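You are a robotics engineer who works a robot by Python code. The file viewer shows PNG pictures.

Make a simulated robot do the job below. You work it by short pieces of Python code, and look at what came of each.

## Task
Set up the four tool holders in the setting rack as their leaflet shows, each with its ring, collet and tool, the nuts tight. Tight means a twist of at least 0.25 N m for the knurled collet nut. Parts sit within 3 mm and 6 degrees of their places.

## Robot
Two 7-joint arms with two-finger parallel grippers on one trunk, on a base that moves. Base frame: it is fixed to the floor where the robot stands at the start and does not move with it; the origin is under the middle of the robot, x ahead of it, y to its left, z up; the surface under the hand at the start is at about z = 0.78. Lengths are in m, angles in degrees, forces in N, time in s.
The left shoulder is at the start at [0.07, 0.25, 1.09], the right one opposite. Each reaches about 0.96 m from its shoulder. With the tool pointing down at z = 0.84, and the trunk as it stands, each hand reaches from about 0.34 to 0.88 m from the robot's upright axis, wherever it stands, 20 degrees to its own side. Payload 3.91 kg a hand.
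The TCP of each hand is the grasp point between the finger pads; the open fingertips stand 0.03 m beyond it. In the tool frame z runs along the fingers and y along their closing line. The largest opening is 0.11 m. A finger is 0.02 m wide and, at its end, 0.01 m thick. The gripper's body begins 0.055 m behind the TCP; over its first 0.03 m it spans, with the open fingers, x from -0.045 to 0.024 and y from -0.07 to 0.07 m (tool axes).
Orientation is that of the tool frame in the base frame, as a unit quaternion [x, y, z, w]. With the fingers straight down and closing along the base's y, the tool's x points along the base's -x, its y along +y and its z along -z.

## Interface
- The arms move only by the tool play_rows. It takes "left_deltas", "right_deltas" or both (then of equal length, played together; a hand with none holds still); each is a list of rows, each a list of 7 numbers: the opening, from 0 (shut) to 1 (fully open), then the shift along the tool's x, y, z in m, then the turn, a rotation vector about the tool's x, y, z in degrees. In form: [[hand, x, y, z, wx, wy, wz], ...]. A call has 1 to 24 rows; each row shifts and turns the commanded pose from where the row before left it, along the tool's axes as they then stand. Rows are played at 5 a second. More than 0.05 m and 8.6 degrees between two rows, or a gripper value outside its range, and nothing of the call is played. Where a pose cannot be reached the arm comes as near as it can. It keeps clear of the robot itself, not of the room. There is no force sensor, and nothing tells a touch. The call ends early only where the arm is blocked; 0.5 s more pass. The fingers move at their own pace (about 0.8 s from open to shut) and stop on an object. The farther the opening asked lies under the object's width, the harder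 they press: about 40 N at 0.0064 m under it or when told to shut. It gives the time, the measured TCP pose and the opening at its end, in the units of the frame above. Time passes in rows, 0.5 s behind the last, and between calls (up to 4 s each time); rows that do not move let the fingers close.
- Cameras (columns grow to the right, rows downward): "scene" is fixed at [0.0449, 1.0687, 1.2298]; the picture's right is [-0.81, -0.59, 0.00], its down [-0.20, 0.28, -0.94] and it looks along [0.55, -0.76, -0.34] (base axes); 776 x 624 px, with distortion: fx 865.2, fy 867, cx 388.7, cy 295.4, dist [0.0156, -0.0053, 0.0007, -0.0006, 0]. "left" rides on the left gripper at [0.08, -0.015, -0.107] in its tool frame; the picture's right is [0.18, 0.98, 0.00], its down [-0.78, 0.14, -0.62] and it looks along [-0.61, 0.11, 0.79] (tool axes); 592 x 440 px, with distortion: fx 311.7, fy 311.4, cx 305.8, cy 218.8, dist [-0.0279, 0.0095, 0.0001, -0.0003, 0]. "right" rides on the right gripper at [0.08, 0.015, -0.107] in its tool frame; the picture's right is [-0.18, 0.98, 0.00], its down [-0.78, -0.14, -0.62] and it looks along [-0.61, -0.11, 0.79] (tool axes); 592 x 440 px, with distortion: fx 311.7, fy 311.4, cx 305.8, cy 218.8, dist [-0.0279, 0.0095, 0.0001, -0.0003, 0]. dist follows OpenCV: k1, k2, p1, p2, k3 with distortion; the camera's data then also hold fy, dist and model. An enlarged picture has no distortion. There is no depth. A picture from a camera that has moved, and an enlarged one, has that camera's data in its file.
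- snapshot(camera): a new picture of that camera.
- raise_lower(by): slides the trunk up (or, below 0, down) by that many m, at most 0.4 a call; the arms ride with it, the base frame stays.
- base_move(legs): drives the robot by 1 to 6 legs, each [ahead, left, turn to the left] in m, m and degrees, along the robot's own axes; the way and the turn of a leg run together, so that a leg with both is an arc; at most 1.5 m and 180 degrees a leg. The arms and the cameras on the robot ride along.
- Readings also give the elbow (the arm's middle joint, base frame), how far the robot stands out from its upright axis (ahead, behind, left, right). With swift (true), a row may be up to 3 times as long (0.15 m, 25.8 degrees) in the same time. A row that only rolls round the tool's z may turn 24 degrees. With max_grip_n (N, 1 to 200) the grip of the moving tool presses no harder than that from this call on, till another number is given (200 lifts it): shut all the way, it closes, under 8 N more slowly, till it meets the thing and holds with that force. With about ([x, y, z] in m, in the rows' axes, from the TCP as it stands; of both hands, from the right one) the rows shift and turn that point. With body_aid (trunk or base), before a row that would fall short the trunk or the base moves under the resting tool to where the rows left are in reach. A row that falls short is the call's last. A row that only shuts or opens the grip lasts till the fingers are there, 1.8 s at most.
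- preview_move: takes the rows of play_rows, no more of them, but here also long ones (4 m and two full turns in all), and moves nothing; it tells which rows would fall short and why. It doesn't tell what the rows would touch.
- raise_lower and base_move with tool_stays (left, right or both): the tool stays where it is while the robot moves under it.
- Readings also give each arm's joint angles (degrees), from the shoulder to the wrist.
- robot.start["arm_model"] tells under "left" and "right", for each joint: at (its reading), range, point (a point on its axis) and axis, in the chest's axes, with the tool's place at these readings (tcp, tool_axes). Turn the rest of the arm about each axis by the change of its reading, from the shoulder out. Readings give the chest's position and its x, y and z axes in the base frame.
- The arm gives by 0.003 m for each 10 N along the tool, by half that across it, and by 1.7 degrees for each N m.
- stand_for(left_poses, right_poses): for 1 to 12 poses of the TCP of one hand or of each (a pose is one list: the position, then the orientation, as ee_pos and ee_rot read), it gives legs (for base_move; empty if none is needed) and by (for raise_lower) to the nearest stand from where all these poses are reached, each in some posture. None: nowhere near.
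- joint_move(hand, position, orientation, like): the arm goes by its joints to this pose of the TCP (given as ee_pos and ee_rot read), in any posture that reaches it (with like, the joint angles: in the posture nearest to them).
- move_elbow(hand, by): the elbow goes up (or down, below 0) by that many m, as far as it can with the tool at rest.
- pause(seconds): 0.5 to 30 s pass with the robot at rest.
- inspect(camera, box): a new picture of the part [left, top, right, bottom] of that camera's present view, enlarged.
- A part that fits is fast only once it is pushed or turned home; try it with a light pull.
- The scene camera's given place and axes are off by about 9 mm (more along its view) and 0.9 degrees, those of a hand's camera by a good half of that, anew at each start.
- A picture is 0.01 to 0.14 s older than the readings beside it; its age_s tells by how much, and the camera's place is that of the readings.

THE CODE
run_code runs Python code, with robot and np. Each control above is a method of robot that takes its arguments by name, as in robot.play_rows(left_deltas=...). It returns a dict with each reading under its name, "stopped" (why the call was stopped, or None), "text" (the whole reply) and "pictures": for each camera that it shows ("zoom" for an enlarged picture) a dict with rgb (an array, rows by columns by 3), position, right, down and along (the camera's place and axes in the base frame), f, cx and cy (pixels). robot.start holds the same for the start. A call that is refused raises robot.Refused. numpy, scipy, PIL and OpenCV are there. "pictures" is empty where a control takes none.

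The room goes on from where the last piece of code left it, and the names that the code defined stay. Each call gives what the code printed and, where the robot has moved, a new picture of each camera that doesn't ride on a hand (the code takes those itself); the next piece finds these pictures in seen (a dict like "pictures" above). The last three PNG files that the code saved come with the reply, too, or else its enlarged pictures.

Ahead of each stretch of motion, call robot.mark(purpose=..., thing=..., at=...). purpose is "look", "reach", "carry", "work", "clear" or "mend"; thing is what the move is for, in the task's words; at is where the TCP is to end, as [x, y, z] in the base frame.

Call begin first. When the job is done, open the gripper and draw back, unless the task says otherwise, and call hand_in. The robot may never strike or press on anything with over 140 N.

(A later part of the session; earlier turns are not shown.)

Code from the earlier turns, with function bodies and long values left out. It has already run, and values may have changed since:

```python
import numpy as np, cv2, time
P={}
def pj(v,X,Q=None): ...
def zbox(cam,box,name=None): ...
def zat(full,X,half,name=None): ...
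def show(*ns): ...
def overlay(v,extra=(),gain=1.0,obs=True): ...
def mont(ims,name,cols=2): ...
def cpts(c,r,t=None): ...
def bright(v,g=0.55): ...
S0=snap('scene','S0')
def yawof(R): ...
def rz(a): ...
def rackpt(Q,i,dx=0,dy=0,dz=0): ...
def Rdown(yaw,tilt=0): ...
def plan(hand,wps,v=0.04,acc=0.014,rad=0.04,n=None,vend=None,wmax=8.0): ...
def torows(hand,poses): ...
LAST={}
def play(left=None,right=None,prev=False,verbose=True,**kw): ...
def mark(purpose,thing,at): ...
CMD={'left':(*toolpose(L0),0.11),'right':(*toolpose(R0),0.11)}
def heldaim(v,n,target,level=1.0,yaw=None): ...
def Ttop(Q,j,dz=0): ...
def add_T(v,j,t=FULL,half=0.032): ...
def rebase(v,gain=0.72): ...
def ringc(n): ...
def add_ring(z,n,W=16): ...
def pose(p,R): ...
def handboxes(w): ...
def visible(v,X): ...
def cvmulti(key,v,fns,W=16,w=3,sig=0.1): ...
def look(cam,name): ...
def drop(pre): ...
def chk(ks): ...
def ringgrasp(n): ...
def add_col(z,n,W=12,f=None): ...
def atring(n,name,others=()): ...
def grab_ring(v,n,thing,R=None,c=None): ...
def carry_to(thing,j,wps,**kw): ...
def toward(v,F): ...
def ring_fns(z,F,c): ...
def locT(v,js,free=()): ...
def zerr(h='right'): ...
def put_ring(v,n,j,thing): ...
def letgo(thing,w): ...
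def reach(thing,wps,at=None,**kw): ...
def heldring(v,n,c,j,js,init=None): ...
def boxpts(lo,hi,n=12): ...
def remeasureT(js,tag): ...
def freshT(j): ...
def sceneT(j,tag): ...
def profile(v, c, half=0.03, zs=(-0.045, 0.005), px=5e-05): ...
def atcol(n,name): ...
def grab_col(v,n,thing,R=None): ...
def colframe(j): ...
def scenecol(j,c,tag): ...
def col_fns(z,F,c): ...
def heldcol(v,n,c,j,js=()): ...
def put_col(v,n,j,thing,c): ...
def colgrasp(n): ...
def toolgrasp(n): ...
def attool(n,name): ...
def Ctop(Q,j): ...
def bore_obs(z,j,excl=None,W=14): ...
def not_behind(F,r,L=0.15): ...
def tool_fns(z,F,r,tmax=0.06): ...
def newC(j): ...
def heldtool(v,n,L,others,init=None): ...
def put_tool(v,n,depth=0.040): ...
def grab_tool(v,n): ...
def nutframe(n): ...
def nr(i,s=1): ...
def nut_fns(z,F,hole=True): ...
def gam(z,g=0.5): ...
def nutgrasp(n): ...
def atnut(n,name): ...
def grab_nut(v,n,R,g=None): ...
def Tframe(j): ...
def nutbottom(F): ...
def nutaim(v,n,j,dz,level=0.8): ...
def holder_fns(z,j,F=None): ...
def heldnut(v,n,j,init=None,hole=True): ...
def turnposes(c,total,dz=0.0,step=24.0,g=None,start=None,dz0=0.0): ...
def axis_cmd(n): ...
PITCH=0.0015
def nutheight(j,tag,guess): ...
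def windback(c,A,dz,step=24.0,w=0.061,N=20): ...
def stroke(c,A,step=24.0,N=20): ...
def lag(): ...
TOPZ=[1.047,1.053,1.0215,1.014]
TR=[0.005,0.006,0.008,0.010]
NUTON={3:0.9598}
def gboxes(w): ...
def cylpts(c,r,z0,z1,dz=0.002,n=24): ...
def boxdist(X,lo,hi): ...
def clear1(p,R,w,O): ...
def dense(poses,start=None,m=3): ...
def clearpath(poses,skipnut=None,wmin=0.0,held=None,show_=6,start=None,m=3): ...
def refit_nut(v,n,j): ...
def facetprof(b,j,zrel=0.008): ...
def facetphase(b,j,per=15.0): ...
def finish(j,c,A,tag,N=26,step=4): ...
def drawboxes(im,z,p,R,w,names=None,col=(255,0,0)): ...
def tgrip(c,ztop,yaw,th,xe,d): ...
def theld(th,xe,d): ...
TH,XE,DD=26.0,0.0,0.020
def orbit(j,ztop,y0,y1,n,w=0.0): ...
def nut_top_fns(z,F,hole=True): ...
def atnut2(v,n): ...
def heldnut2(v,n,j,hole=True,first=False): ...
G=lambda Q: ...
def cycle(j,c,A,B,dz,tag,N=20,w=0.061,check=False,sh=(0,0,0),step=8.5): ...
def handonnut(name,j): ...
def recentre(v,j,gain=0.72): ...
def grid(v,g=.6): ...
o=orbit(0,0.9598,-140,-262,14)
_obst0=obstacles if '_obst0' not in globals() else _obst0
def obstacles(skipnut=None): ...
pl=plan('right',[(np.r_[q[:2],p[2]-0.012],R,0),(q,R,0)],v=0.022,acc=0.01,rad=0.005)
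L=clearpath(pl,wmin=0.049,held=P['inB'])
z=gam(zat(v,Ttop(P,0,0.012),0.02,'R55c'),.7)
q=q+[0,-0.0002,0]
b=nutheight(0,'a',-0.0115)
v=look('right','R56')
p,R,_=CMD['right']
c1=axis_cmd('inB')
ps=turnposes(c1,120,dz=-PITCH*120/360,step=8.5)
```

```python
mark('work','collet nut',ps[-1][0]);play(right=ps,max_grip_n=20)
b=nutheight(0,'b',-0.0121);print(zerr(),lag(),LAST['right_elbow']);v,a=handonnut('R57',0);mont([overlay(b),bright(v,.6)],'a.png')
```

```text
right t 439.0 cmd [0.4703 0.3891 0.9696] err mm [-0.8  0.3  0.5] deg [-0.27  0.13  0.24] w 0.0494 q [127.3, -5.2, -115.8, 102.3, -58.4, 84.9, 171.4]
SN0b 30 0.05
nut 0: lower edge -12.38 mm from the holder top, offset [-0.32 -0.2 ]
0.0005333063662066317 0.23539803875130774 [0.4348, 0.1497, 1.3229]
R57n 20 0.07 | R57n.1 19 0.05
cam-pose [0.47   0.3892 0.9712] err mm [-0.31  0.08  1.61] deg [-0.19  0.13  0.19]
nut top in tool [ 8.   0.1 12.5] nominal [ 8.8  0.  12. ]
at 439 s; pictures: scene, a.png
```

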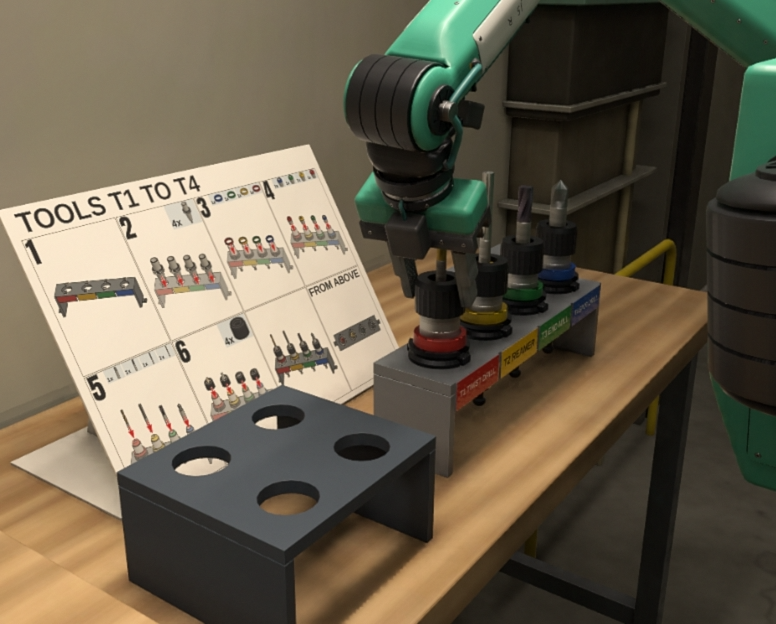

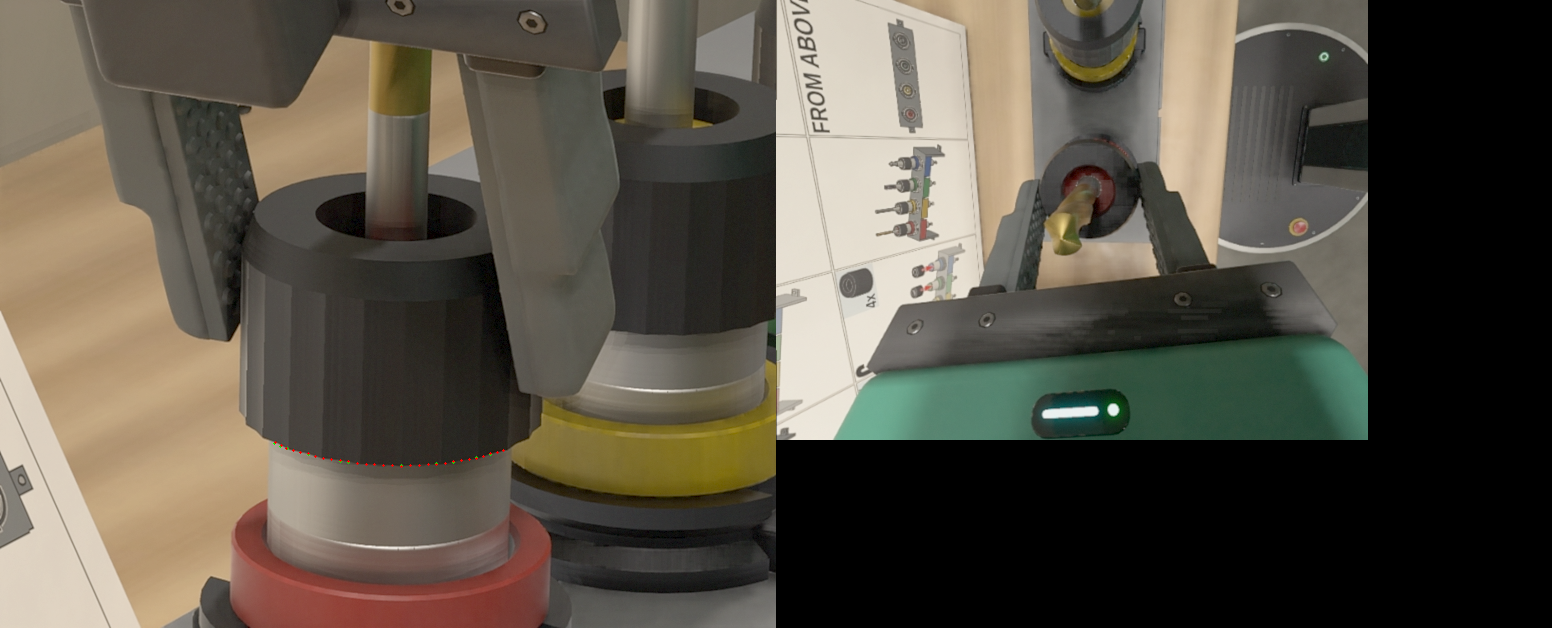

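```python
DRIFT=np.zeros(3)
def cycle2(j,c,A,B,dz,tag,N=20,w=0.061,step=8.5,check=False):
    global DRIFT
    p,R,g=CMD['right'];corr=np.where(np.abs(DRIFT)>0.0012,0.6*DRIFT,0)*[1,1,0]
    CMD['right']=(p+corr,R,g)
    wb=turnposes(c,-A,dz=dz,g=w,step=8.5,start=(p,R,w));cl=(wb[-1][0],wb[-1][1],0.0)
    st=turnposes(c,B,dz=-PITCH*B/360,step=step,start=cl);ps=[(p+corr,R,w)]+wb+[cl]
    if check: L=[l for l in clearpath(ps+st,wmin=0.048,show_=6) if l[0][0]!='hold%d'%j];assert L[0][1][0]>0.003
    h0=P['N%d'%j][2];mark('work','collet nut',st[-1][0]);play(right=ps,max_grip_n=N,verbose=False)
    e1=LAST['right_ee_pos']-CMD['right'][0];w1=LAST['right_gripper_width'];l1=lag();assert 0.046<w1<0.052
    play(right=st,max_grip_n=N);e2=LAST['right_ee_pos']-CMD['right'][0];DRIFT=(e1+e2)/2
    b=nutheight(j,tag,h0-PITCH*B/360);d=(h0-P['N%d'%j][2])
    print('   regrip err',(e1*1000).round(1),'w',w1,'lag %.2f | sank %.2f (due %.2f) lag %.2f phase %.1f'%(l1,d*1000,PITCH*B/0.36,lag(),facetphase(b,j)[0]));return b,d
b,d=cycle2(0,c1,119,113,0.0018,'c',check=True)
assert 0.0002<d<0.0008
b,d=cycle2(0,c1,113,113,0.0002,'d',check=True)
mont([overlay(b)],'a.png')
```

```text
clearance mm: hold0/tip- 3.0@25, hold0/tip+ 3.1@32, tool1/rail 6.1@17, hold0/fin+ 9.9@0, hold0/fin- 9.9@0, tool0/rail 10.1@30
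right t 447.7 cmd [0.469  0.3889 0.9709] err mm [ 0.8 -1.2  0.3] deg [ 0.02  0.05 -0.06] w 0.0494 q [126.9, -4.4, -114.7, 104.0, -61.4, 84.8, 168.2]
SN0c 30 0.07
nut 0: lower edge -12.92 mm from the holder top, offset [0.14 0.08]
   regrip err [1.2 2.7 0. ] w 0.0494 lag -0.05 | sank 0.54 (due 0.47) lag -0.06 phase -5.0
clearance mm: hold0/tip- 3.0@22, hold0/tip+ 3.0@31, tool1/rail 6.1@16, tool0/rail 10.1@3, hold0/fin+ 10.3@31, hold0/fin- 10.4@30
right t 455.7 cmd [0.469  0.3889 0.9706] err mm [-1.   1.   0.2] deg [-0.23  0.1  -0.08] w 0.0479 q [126.7, -4.6, -114.4, 103.8, -61.4, 85.2, 168.3]
SN0d 30 0.06
nut 0: lower edge -13.40 mm from the holder top, offset [-0.09 -0.06]
   regrip err [0.5 1.1 1.6] w 0.0489 lag 0.19 | sank 0.47 (due 0.47) lag -0.08 phase 6.0
at 456 s; pictures: scene, a.png
```

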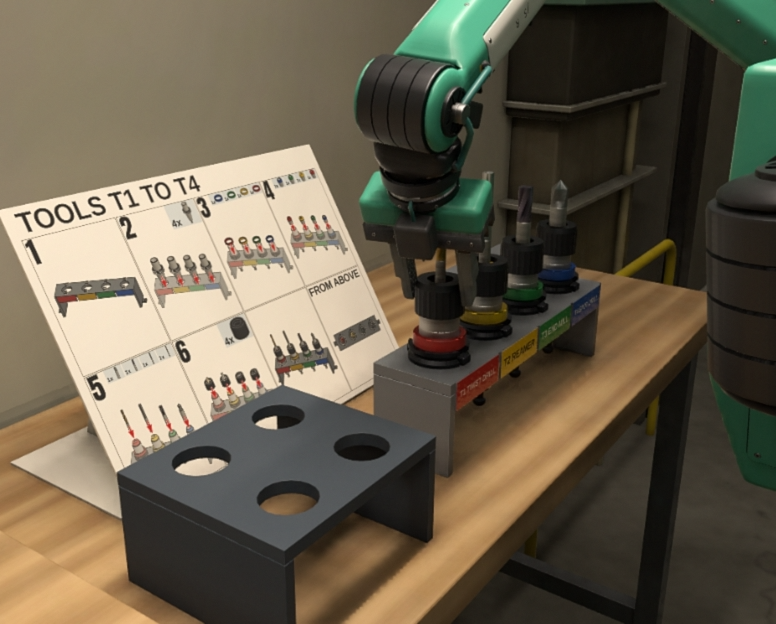

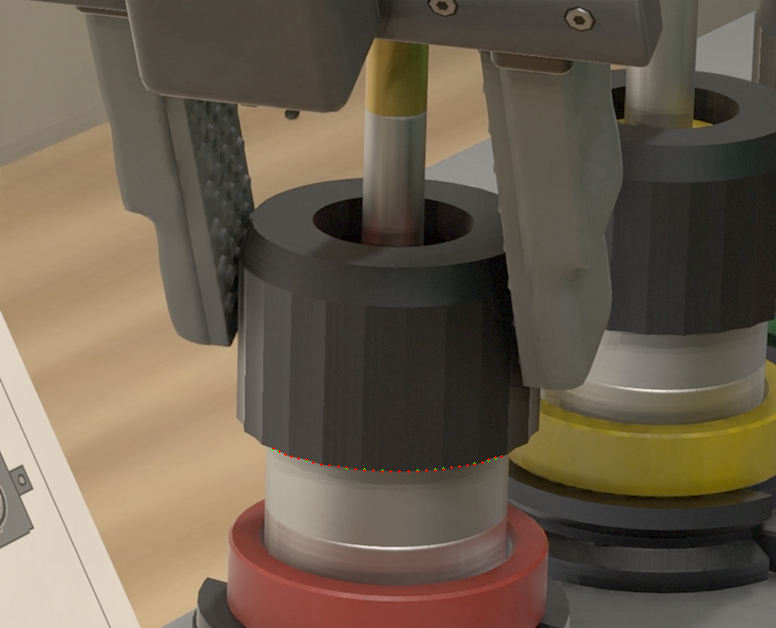

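```python
for i in range(6):
    b,d=cycle2(0,c1,113,113,0.0001,'e%d'%i)
    if not(0.0002<d<0.00075) or lag()>0.6: print('odd');break
v,a=handonnut('R58',0);mont([overlay(b),bright(v,.6)],'a.png')
```

```text
right t 464.1 cmd [0.469  0.3889 0.9703] err mm [-1.8  1.8  1. ] deg [-0.23  0.14  0.08] w 0.0488 q [126.8, -4.7, -114.3, 103.7, -61.4, 85.1, 168.1]
SN0e0 30 0.06
nut 0: lower edge -13.96 mm from the holder top, offset [-0.06 -0.04]
   regrip err [0.1 1.9 1.4] w 0.0494 lag -0.33 | sank 0.56 (due 0.47) lag 0.08 phase -6.1
right t 472.2 cmd [0.469  0.3889 0.9699] err mm [-1.   1.9  0.4] deg [ 0.1   0.16 -0.  ] w 0.0496 q [126.1, -4.2, -113.8, 103.9, -62.0, 85.5, 168.8]
SN0e1 30 0.05
nut 0: lower edge -14.39 mm from the holder top, offset [-0.15 -0.1 ]
   regrip err [-0.8  0.9  0.4] w 0.0496 lag 0.05 | sank 0.43 (due 0.47) lag -0.00 phase -0.1
right t 480.0 cmd [0.469  0.3889 0.9695] err mm [-0.4  3.   2.6] deg [-0.07  0.16  0.08] w 0.0499 q [126.2, -4.1, -113.8, 104.1, -61.9, 85.5, 168.7]
SN0e2 30 0.06
nut 0: lower edge -14.69 mm from the holder top, offset [-0.38 -0.24]
   regrip err [-2.5  0.7  2.1] w 0.0499 lag -0.06 | sank 0.30 (due 0.47) lag 0.08 phase -6.3
right t 488.3 cmd [0.469  0.3889 0.9691] err mm [-0.7  1.6  2.6] deg [0.44 0.04 0.04] w 0.0493 q [125.9, -3.7, -113.4, 104.5, -62.5, 85.5, 169.1]
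SN0e3 30 0.06
nut 0: lower edge -15.12 mm from the holder top, offset [-0.44 -0.27]
   regrip err [-1.9 -0.3  2.9] w 0.0494 lag 0.13 | sank 0.43 (due 0.47) lag 0.04 phase 0.7
right t 496.5 cmd [0.469  0.3889 0.9688] err mm [-1.2 -1.   2.2] deg [ 0.18  0.18 -0.33] w 0.0483 q [125.7, -3.8, -113.6, 104.1, -62.3, 85.8, 169.1]
SN0e4 30 0.06
nut 0: lower edge -15.59 mm from the holder top, offset [-0.43 -0.27]
   regrip err [-0.2  0.8  3.3] w 0.0483 lag 0.10 | sank 0.47 (due 0.47) lag -0.33 phase 7.4
right t 504.5 cmd [0.469  0.3889 0.9684] err mm [-1.5 -0.1  2.8] deg [-0.01  0.25  0.06] w 0.0493 q [125.1, -3.6, -113.0, 104.1, -62.9, 86.6, 169.1]
SN0e5 30 0.06
nut 0: lower edge -16.04 mm from the holder top, offset [-0.4  -0.25]
   regrip err [-1.5 -1.   1.8] w 0.0493 lag 0.18 | sank 0.45 (due 0.47) lag 0.06 phase -0.0
R58n 19 0.13 | R58n.1 21 0.09
cam-pose [0.4685 0.3889 0.9715] err mm [-0.49  0.06  3.05] deg [0.02 0.2  0.03]
nut top in tool [ 6.4 -0.  16. ] nominal [ 8.8  0.  12. ]
at 504 s; pictures: scene, a.png
```

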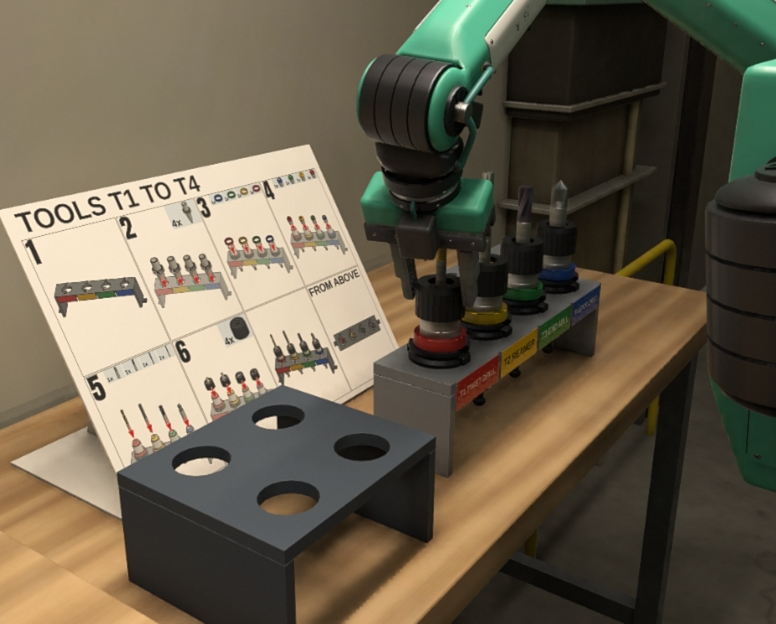

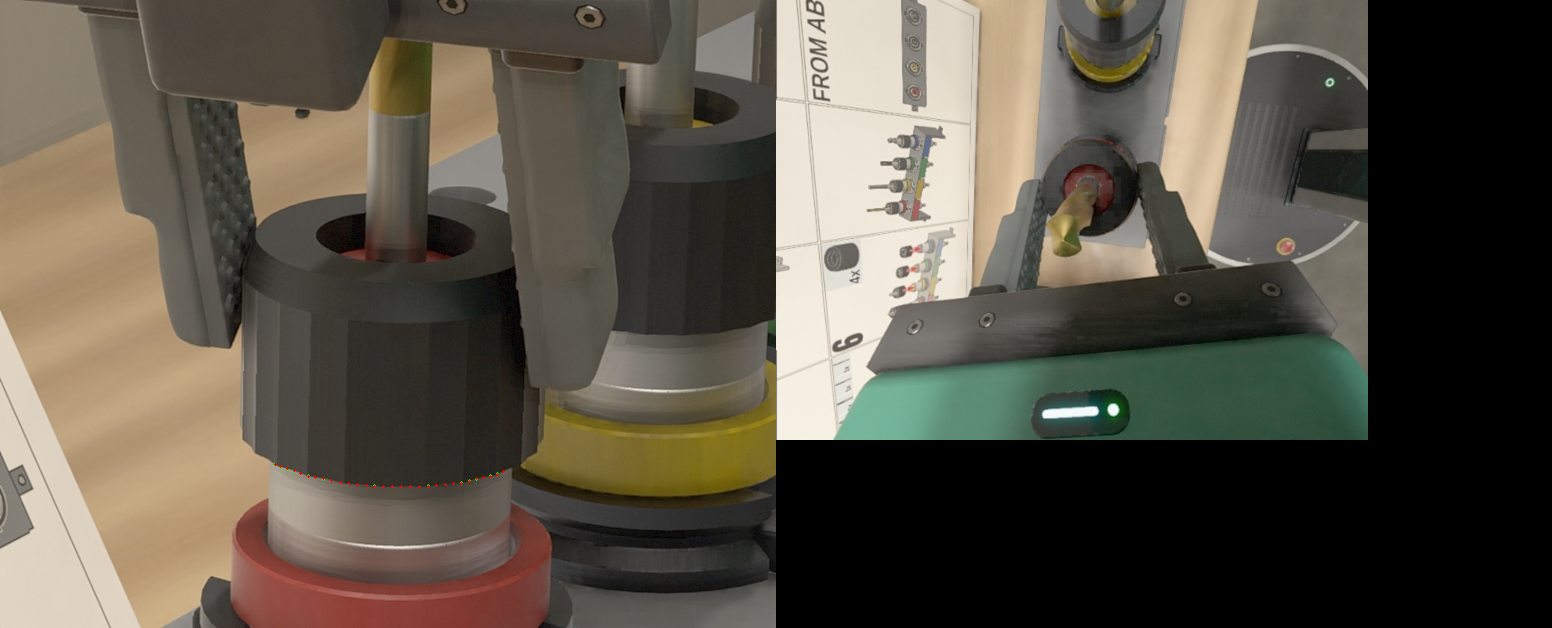

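```python
b,d=cycle2(0,c1,97,100,-0.0035,'f',N=30,check=True)
mont([overlay(b)],'a.png')
```

```text
clearance mm: hold0/tip- 2.2@0, hold0/tip+ 3.0@27, hold0/fin- 7.8@20, hold0/fin+ 7.9@26, tool0/rail 10.1@26, nut1/fin+ 11.9@14
right t 511.7 cmd [0.4696 0.389  0.9645] err mm [-1.2  0.2  2.6] deg [-0.01  0.11  0.67] w 0.0483 q [124.6, -3.8, -113.3, 103.5, -62.4, 86.9, 171.0]
SN0f 30 0.06
nut 0: lower edge -16.39 mm from the holder top, offset [-0.36 -0.22]
   regrip err [ 1.2 -0.7  3.6] w 0.048 lag 0.08 | sank 0.36 (due 0.42) lag 0.67 phase 4.8
at 512 s; pictures: scene, a.png
```

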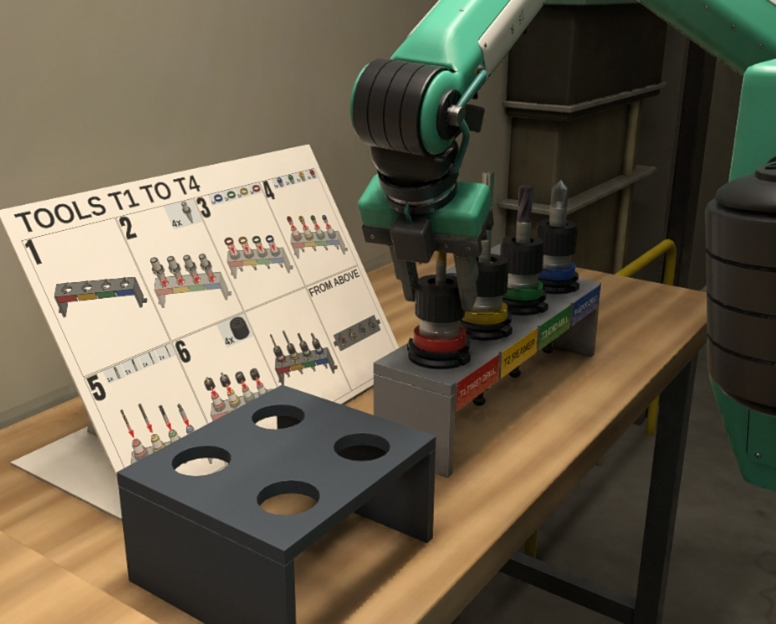

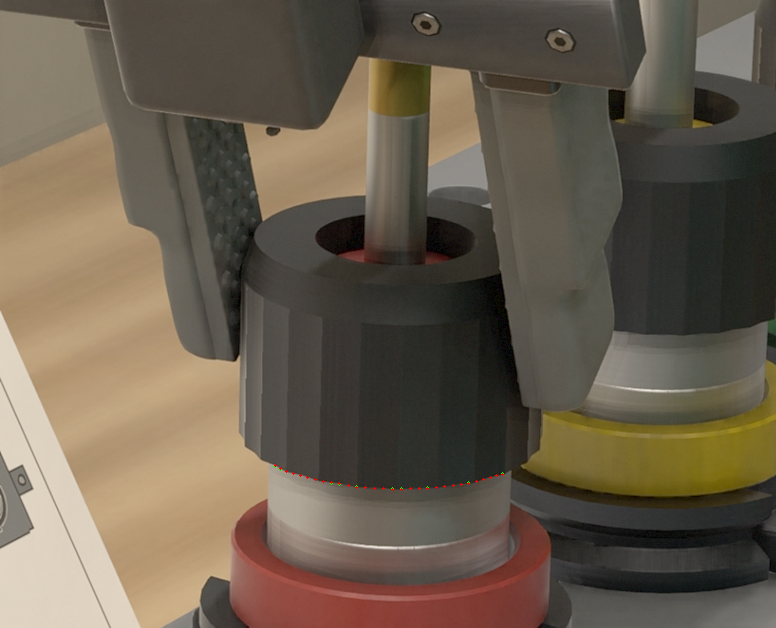

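```python
b,d=cycle2(0,c1,30,16,0.0,'g',N=30,step=5.5)
```

```text
right t 515.3 cmd [0.4667 0.3881 0.9644] err mm [-1.1 -0.7  1.7] deg [0.31 0.14 1.46] w 0.048 q [124.8, -2.5, -111.7, 107.9, -68.8, 85.1, 161.7]
SN0g 30 0.06
nut 0: lower edge -16.40 mm from the holder top, offset [-0.33 -0.21]
   regrip err [-0.6  0.5  3.2] w 0.0483 lag -0.06 | sank 0.00 (due 0.07) lag 1.46 phase 5.1
at 515 s; pictures: scene, 818_zoom.png
```

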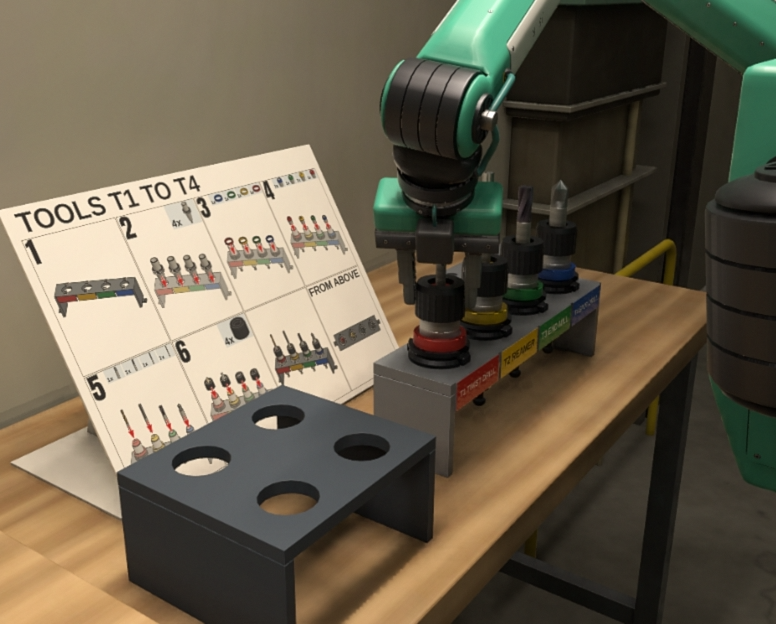

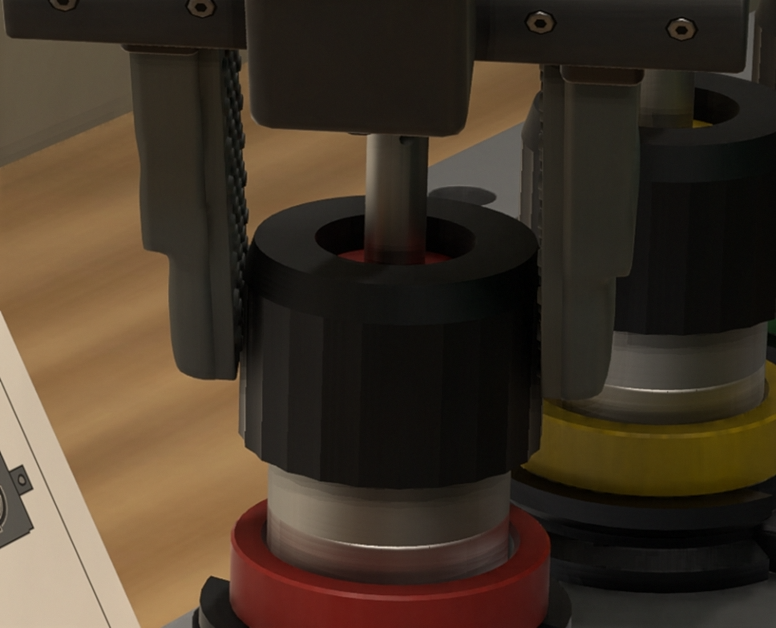

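```python
l0=lag();NUTON[0]=0.9598
p,R,_=CMD['right'];yw=yawof(R);u=np.array([np.cos(np.radians(yw)),np.sin(np.radians(yw)),0]);end=np.array([0.41,0.33,1.17])
mark('clear','collet nut',end)
play(right=[(p,R,0.066)],max_grip_n=200);print('spring-back',l0-lag())
wps=[(p+0.008*u+[0,0,0.15],R,0.075),(end,Rdown(-215,TH),0.11)]
pl=plan('right',wps,rad=0.035);L=clearpath(pl,show_=8);t=play(right=pl,prev=True)
assert 'every row' in t and L[0][1][0]>0.005
play(right=pl)
v=look('right','R59');mont([bright(v,.7)],'a.png')
```

```text
right t 515.9 cmd [0.4667 0.3881 0.9644] err mm [-0.1 -1.   3.1] deg [0.22 0.15 0.08] w 0.0662 q [124.7, -2.6, -111.9, 107.4, -68.2, 85.4, 162.4]
spring-back 1.3813013443532467
clearance mm: nut0/tip- 8.2@0, nut0/fin- 8.2@0, nut0/tip+ 8.2@0, nut0/fin+ 8.3@0, tool0/rail 10.3@0, hold0/tip- 12.2@0, hold0/tip+ 12.2@0, hold0/fin- 17.6@0
preview 10 rows: every row is in reach
right t 518.4 cmd [0.41 0.33 1.17] err mm [0.5 0.6 2.5] deg [ 0.13  0.01 -0.21] w 0.1098 q [141.6, 15.1, -93.7, 115.4, -60.0, 96.4, 130.0]
at 518 s; pictures: scene, a.png
```

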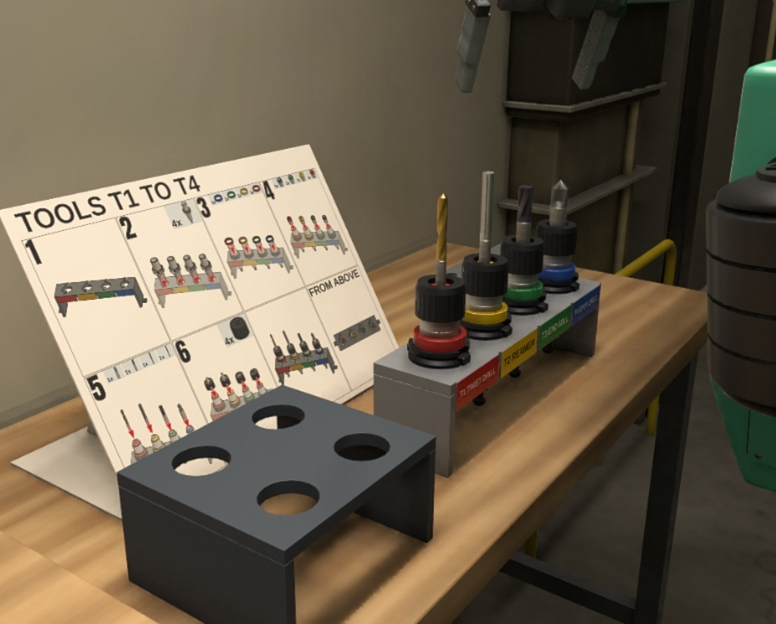

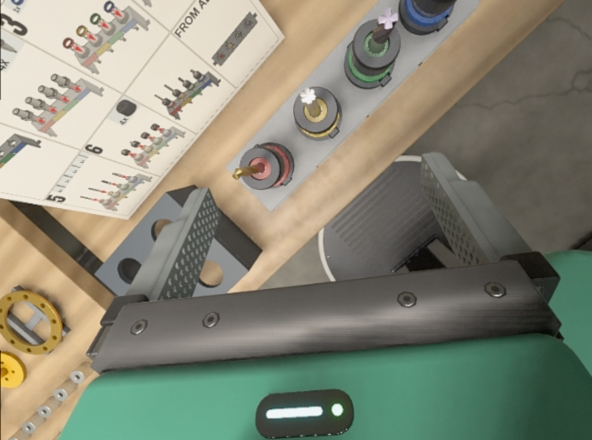

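```python
for j in range(4): nutheight(j,'fin',-0.016)
ims=[]
for j in range(4):
    z=gam(zat(S0,Ttop(P,j,0.022),0.098),.65);c=rackpt(P,j)
    ex=[cpts(np.r_[c[:2],TOPZ[j]-0.002],TR[j]),cpts(np.r_[c[:2],0.9598],0.02285)]
    ims.append(overlay(z,ex))
mont(ims,'a.png')
a=gam(zbox('right',[215,75,365,200]),.7);b=gam(zbox('right',[325,0,475,110]),.7);c=gam(zbox('right',[140,0,290,130]),.9)
s=gam(zbox('scene',[250,270,400,390]),.9)
mont([a,b,c,s],'b.png')
```

```text
SN0fin 30 0.07
nut 0: lower edge -16.42 mm from the holder top, offset [-0.33 -0.21]
SN1fin 30 0.08
nut 1: lower edge -16.13 mm from the holder top, offset [-0.59 -0.32]
SN2fin 26 0.05
nut 2: lower edge -16.07 mm from the holder top, offset [0.05 0.02]
SN3fin 25 0.03
nut 3: lower edge -16.12 mm from the holder top, offset [-0.2  -0.09]
at 518 s; pictures: a.png, b.png
```

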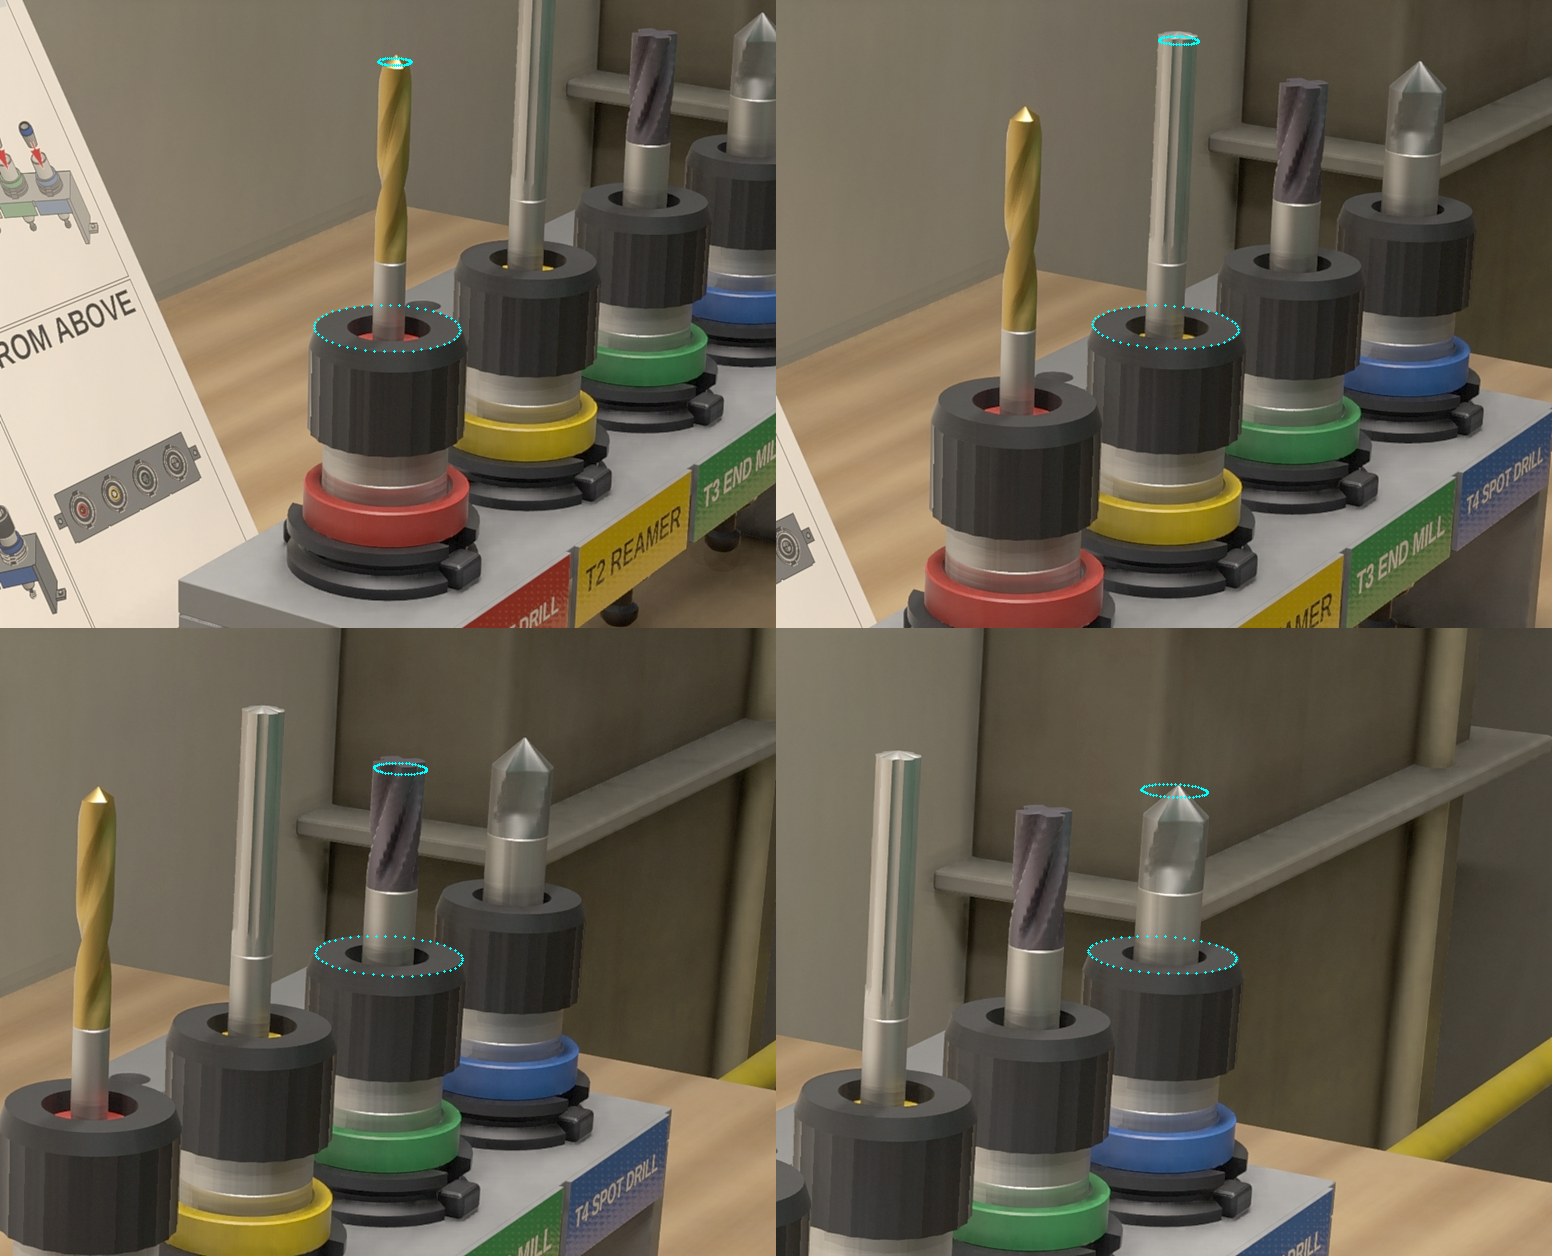

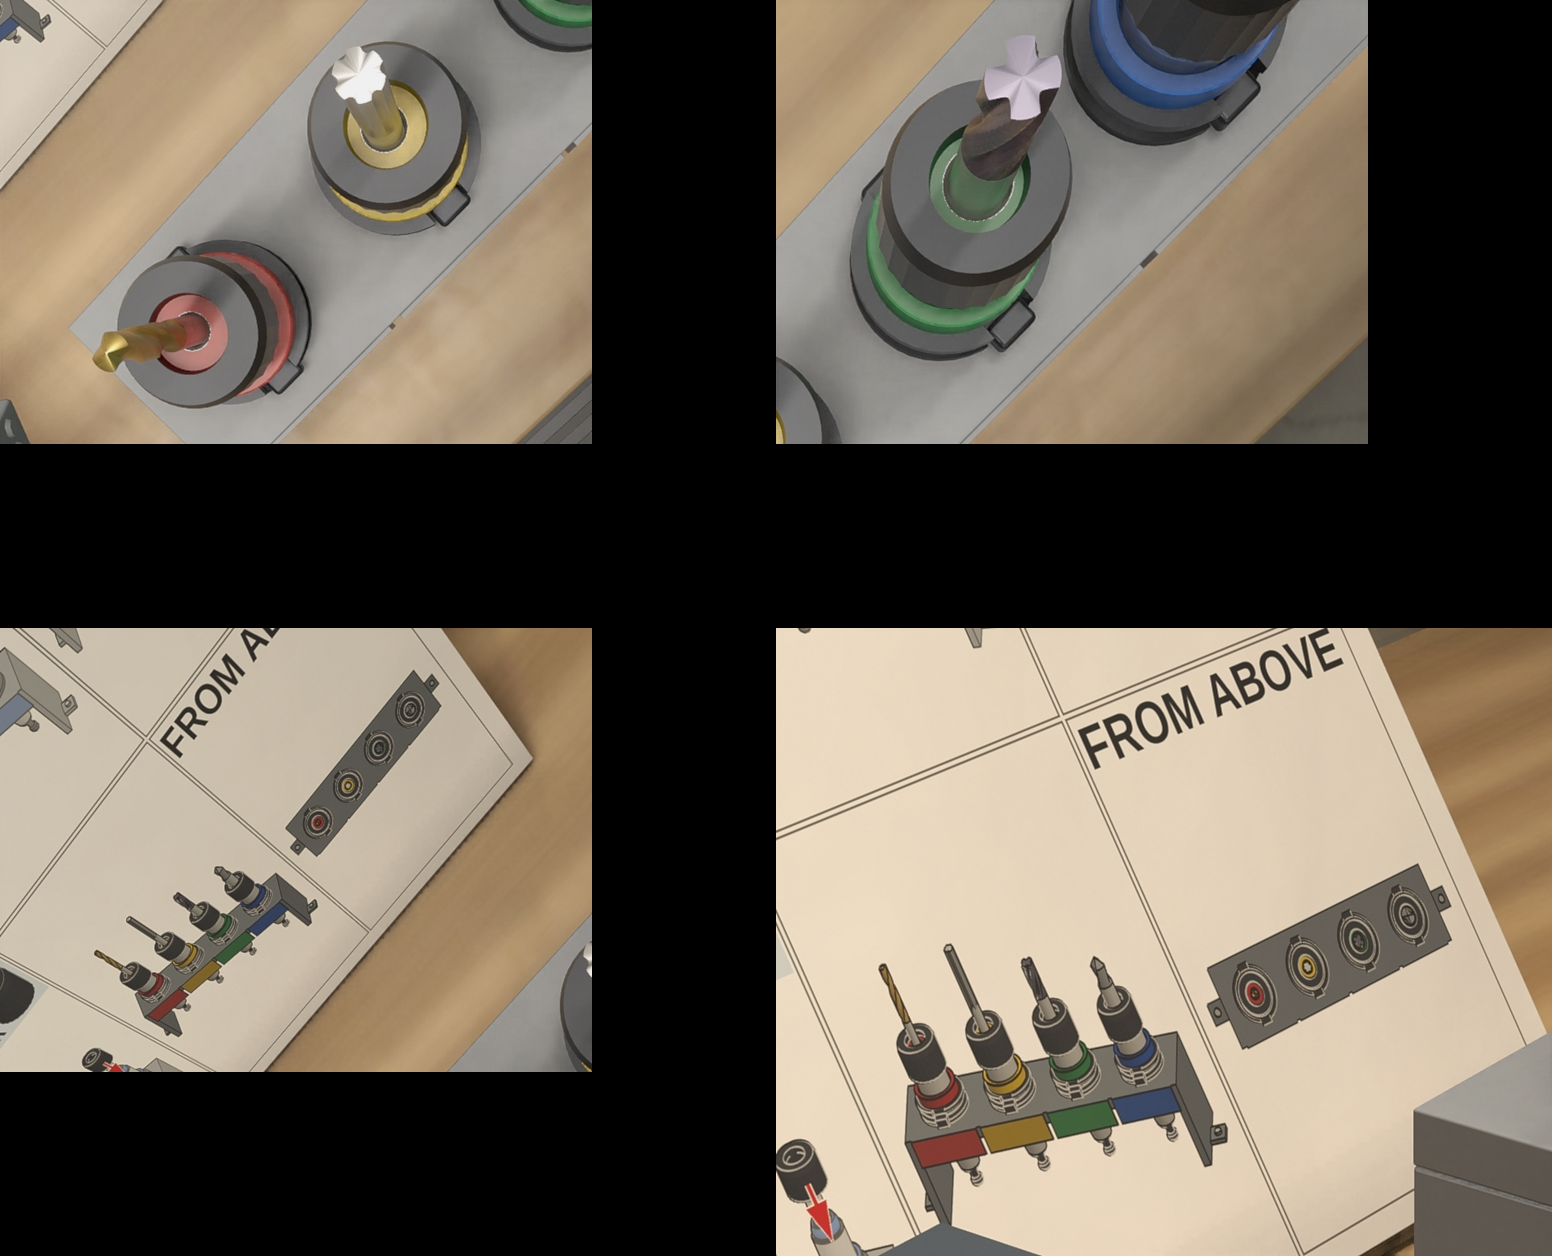

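```python
ims=[]
for j in range(3):
    X=rackpt(P,j,dx=-0.030,dz=0.010);z=gam(zat(v,X,0.016),.5)
    # rectify onto the plane of the flange top
    zt=0.8796+0.016;c=rackpt(P,j);xs=np.linspace(-0.045,-0.015,450);ys=np.linspace(0.018,-0.018,540)
    G=np.array([rackpt(P,j,dx=x,dy=y) for x in xs[::-1] for y in ys[[0,-1]]])
    XX,YY=np.meshgrid(xs[::-1],ys,indexing='ij');Rr=rz(P['rack'][3]);W=c+np.c_[XX.ravel(),YY.ravel(),0*XX.ravel()]@Rr.T;W[:,2]=zt
    q=pj(z,W).astype(np.float32).reshape(450,540,2);im=cv2.remap(z['rgb'],q[...,0],q[...,1],cv2.INTER_CUBIC)
    for k in range(-16,17,2): cv2.line(im,(270-k*15,0),(270-k*15,14 if k else 450),(255,0,0),1)
    ims.append(im)
ims.append(gam(zat(S0,rackpt(P,3,dx=-0.02,dz=0.01),0.03),.45)['rgb'][::1,::1][80:530,120:660])
mont(ims,'a.png')
show(*[k for k in P if k in('flr','hro','slot','key','flz','keyw','slotw')])
```

```text
hro [20.] +- [0.]
slot [ 23.09   7.93 -46.1 ] +- [0.09 0.08 0.11]
flr [30.9] +- [0.]
at 518 s; pictures: a.png
```

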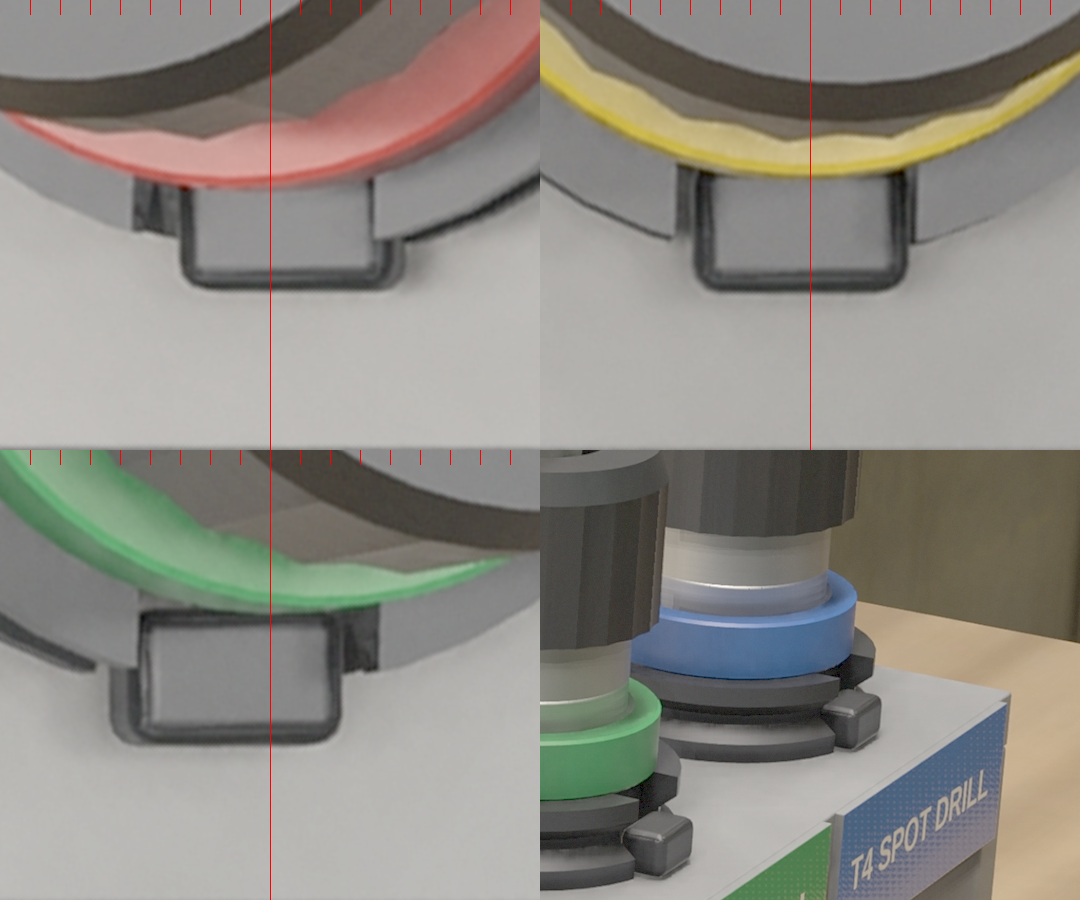

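Request:
hand_in()

```text
Handed in.
```

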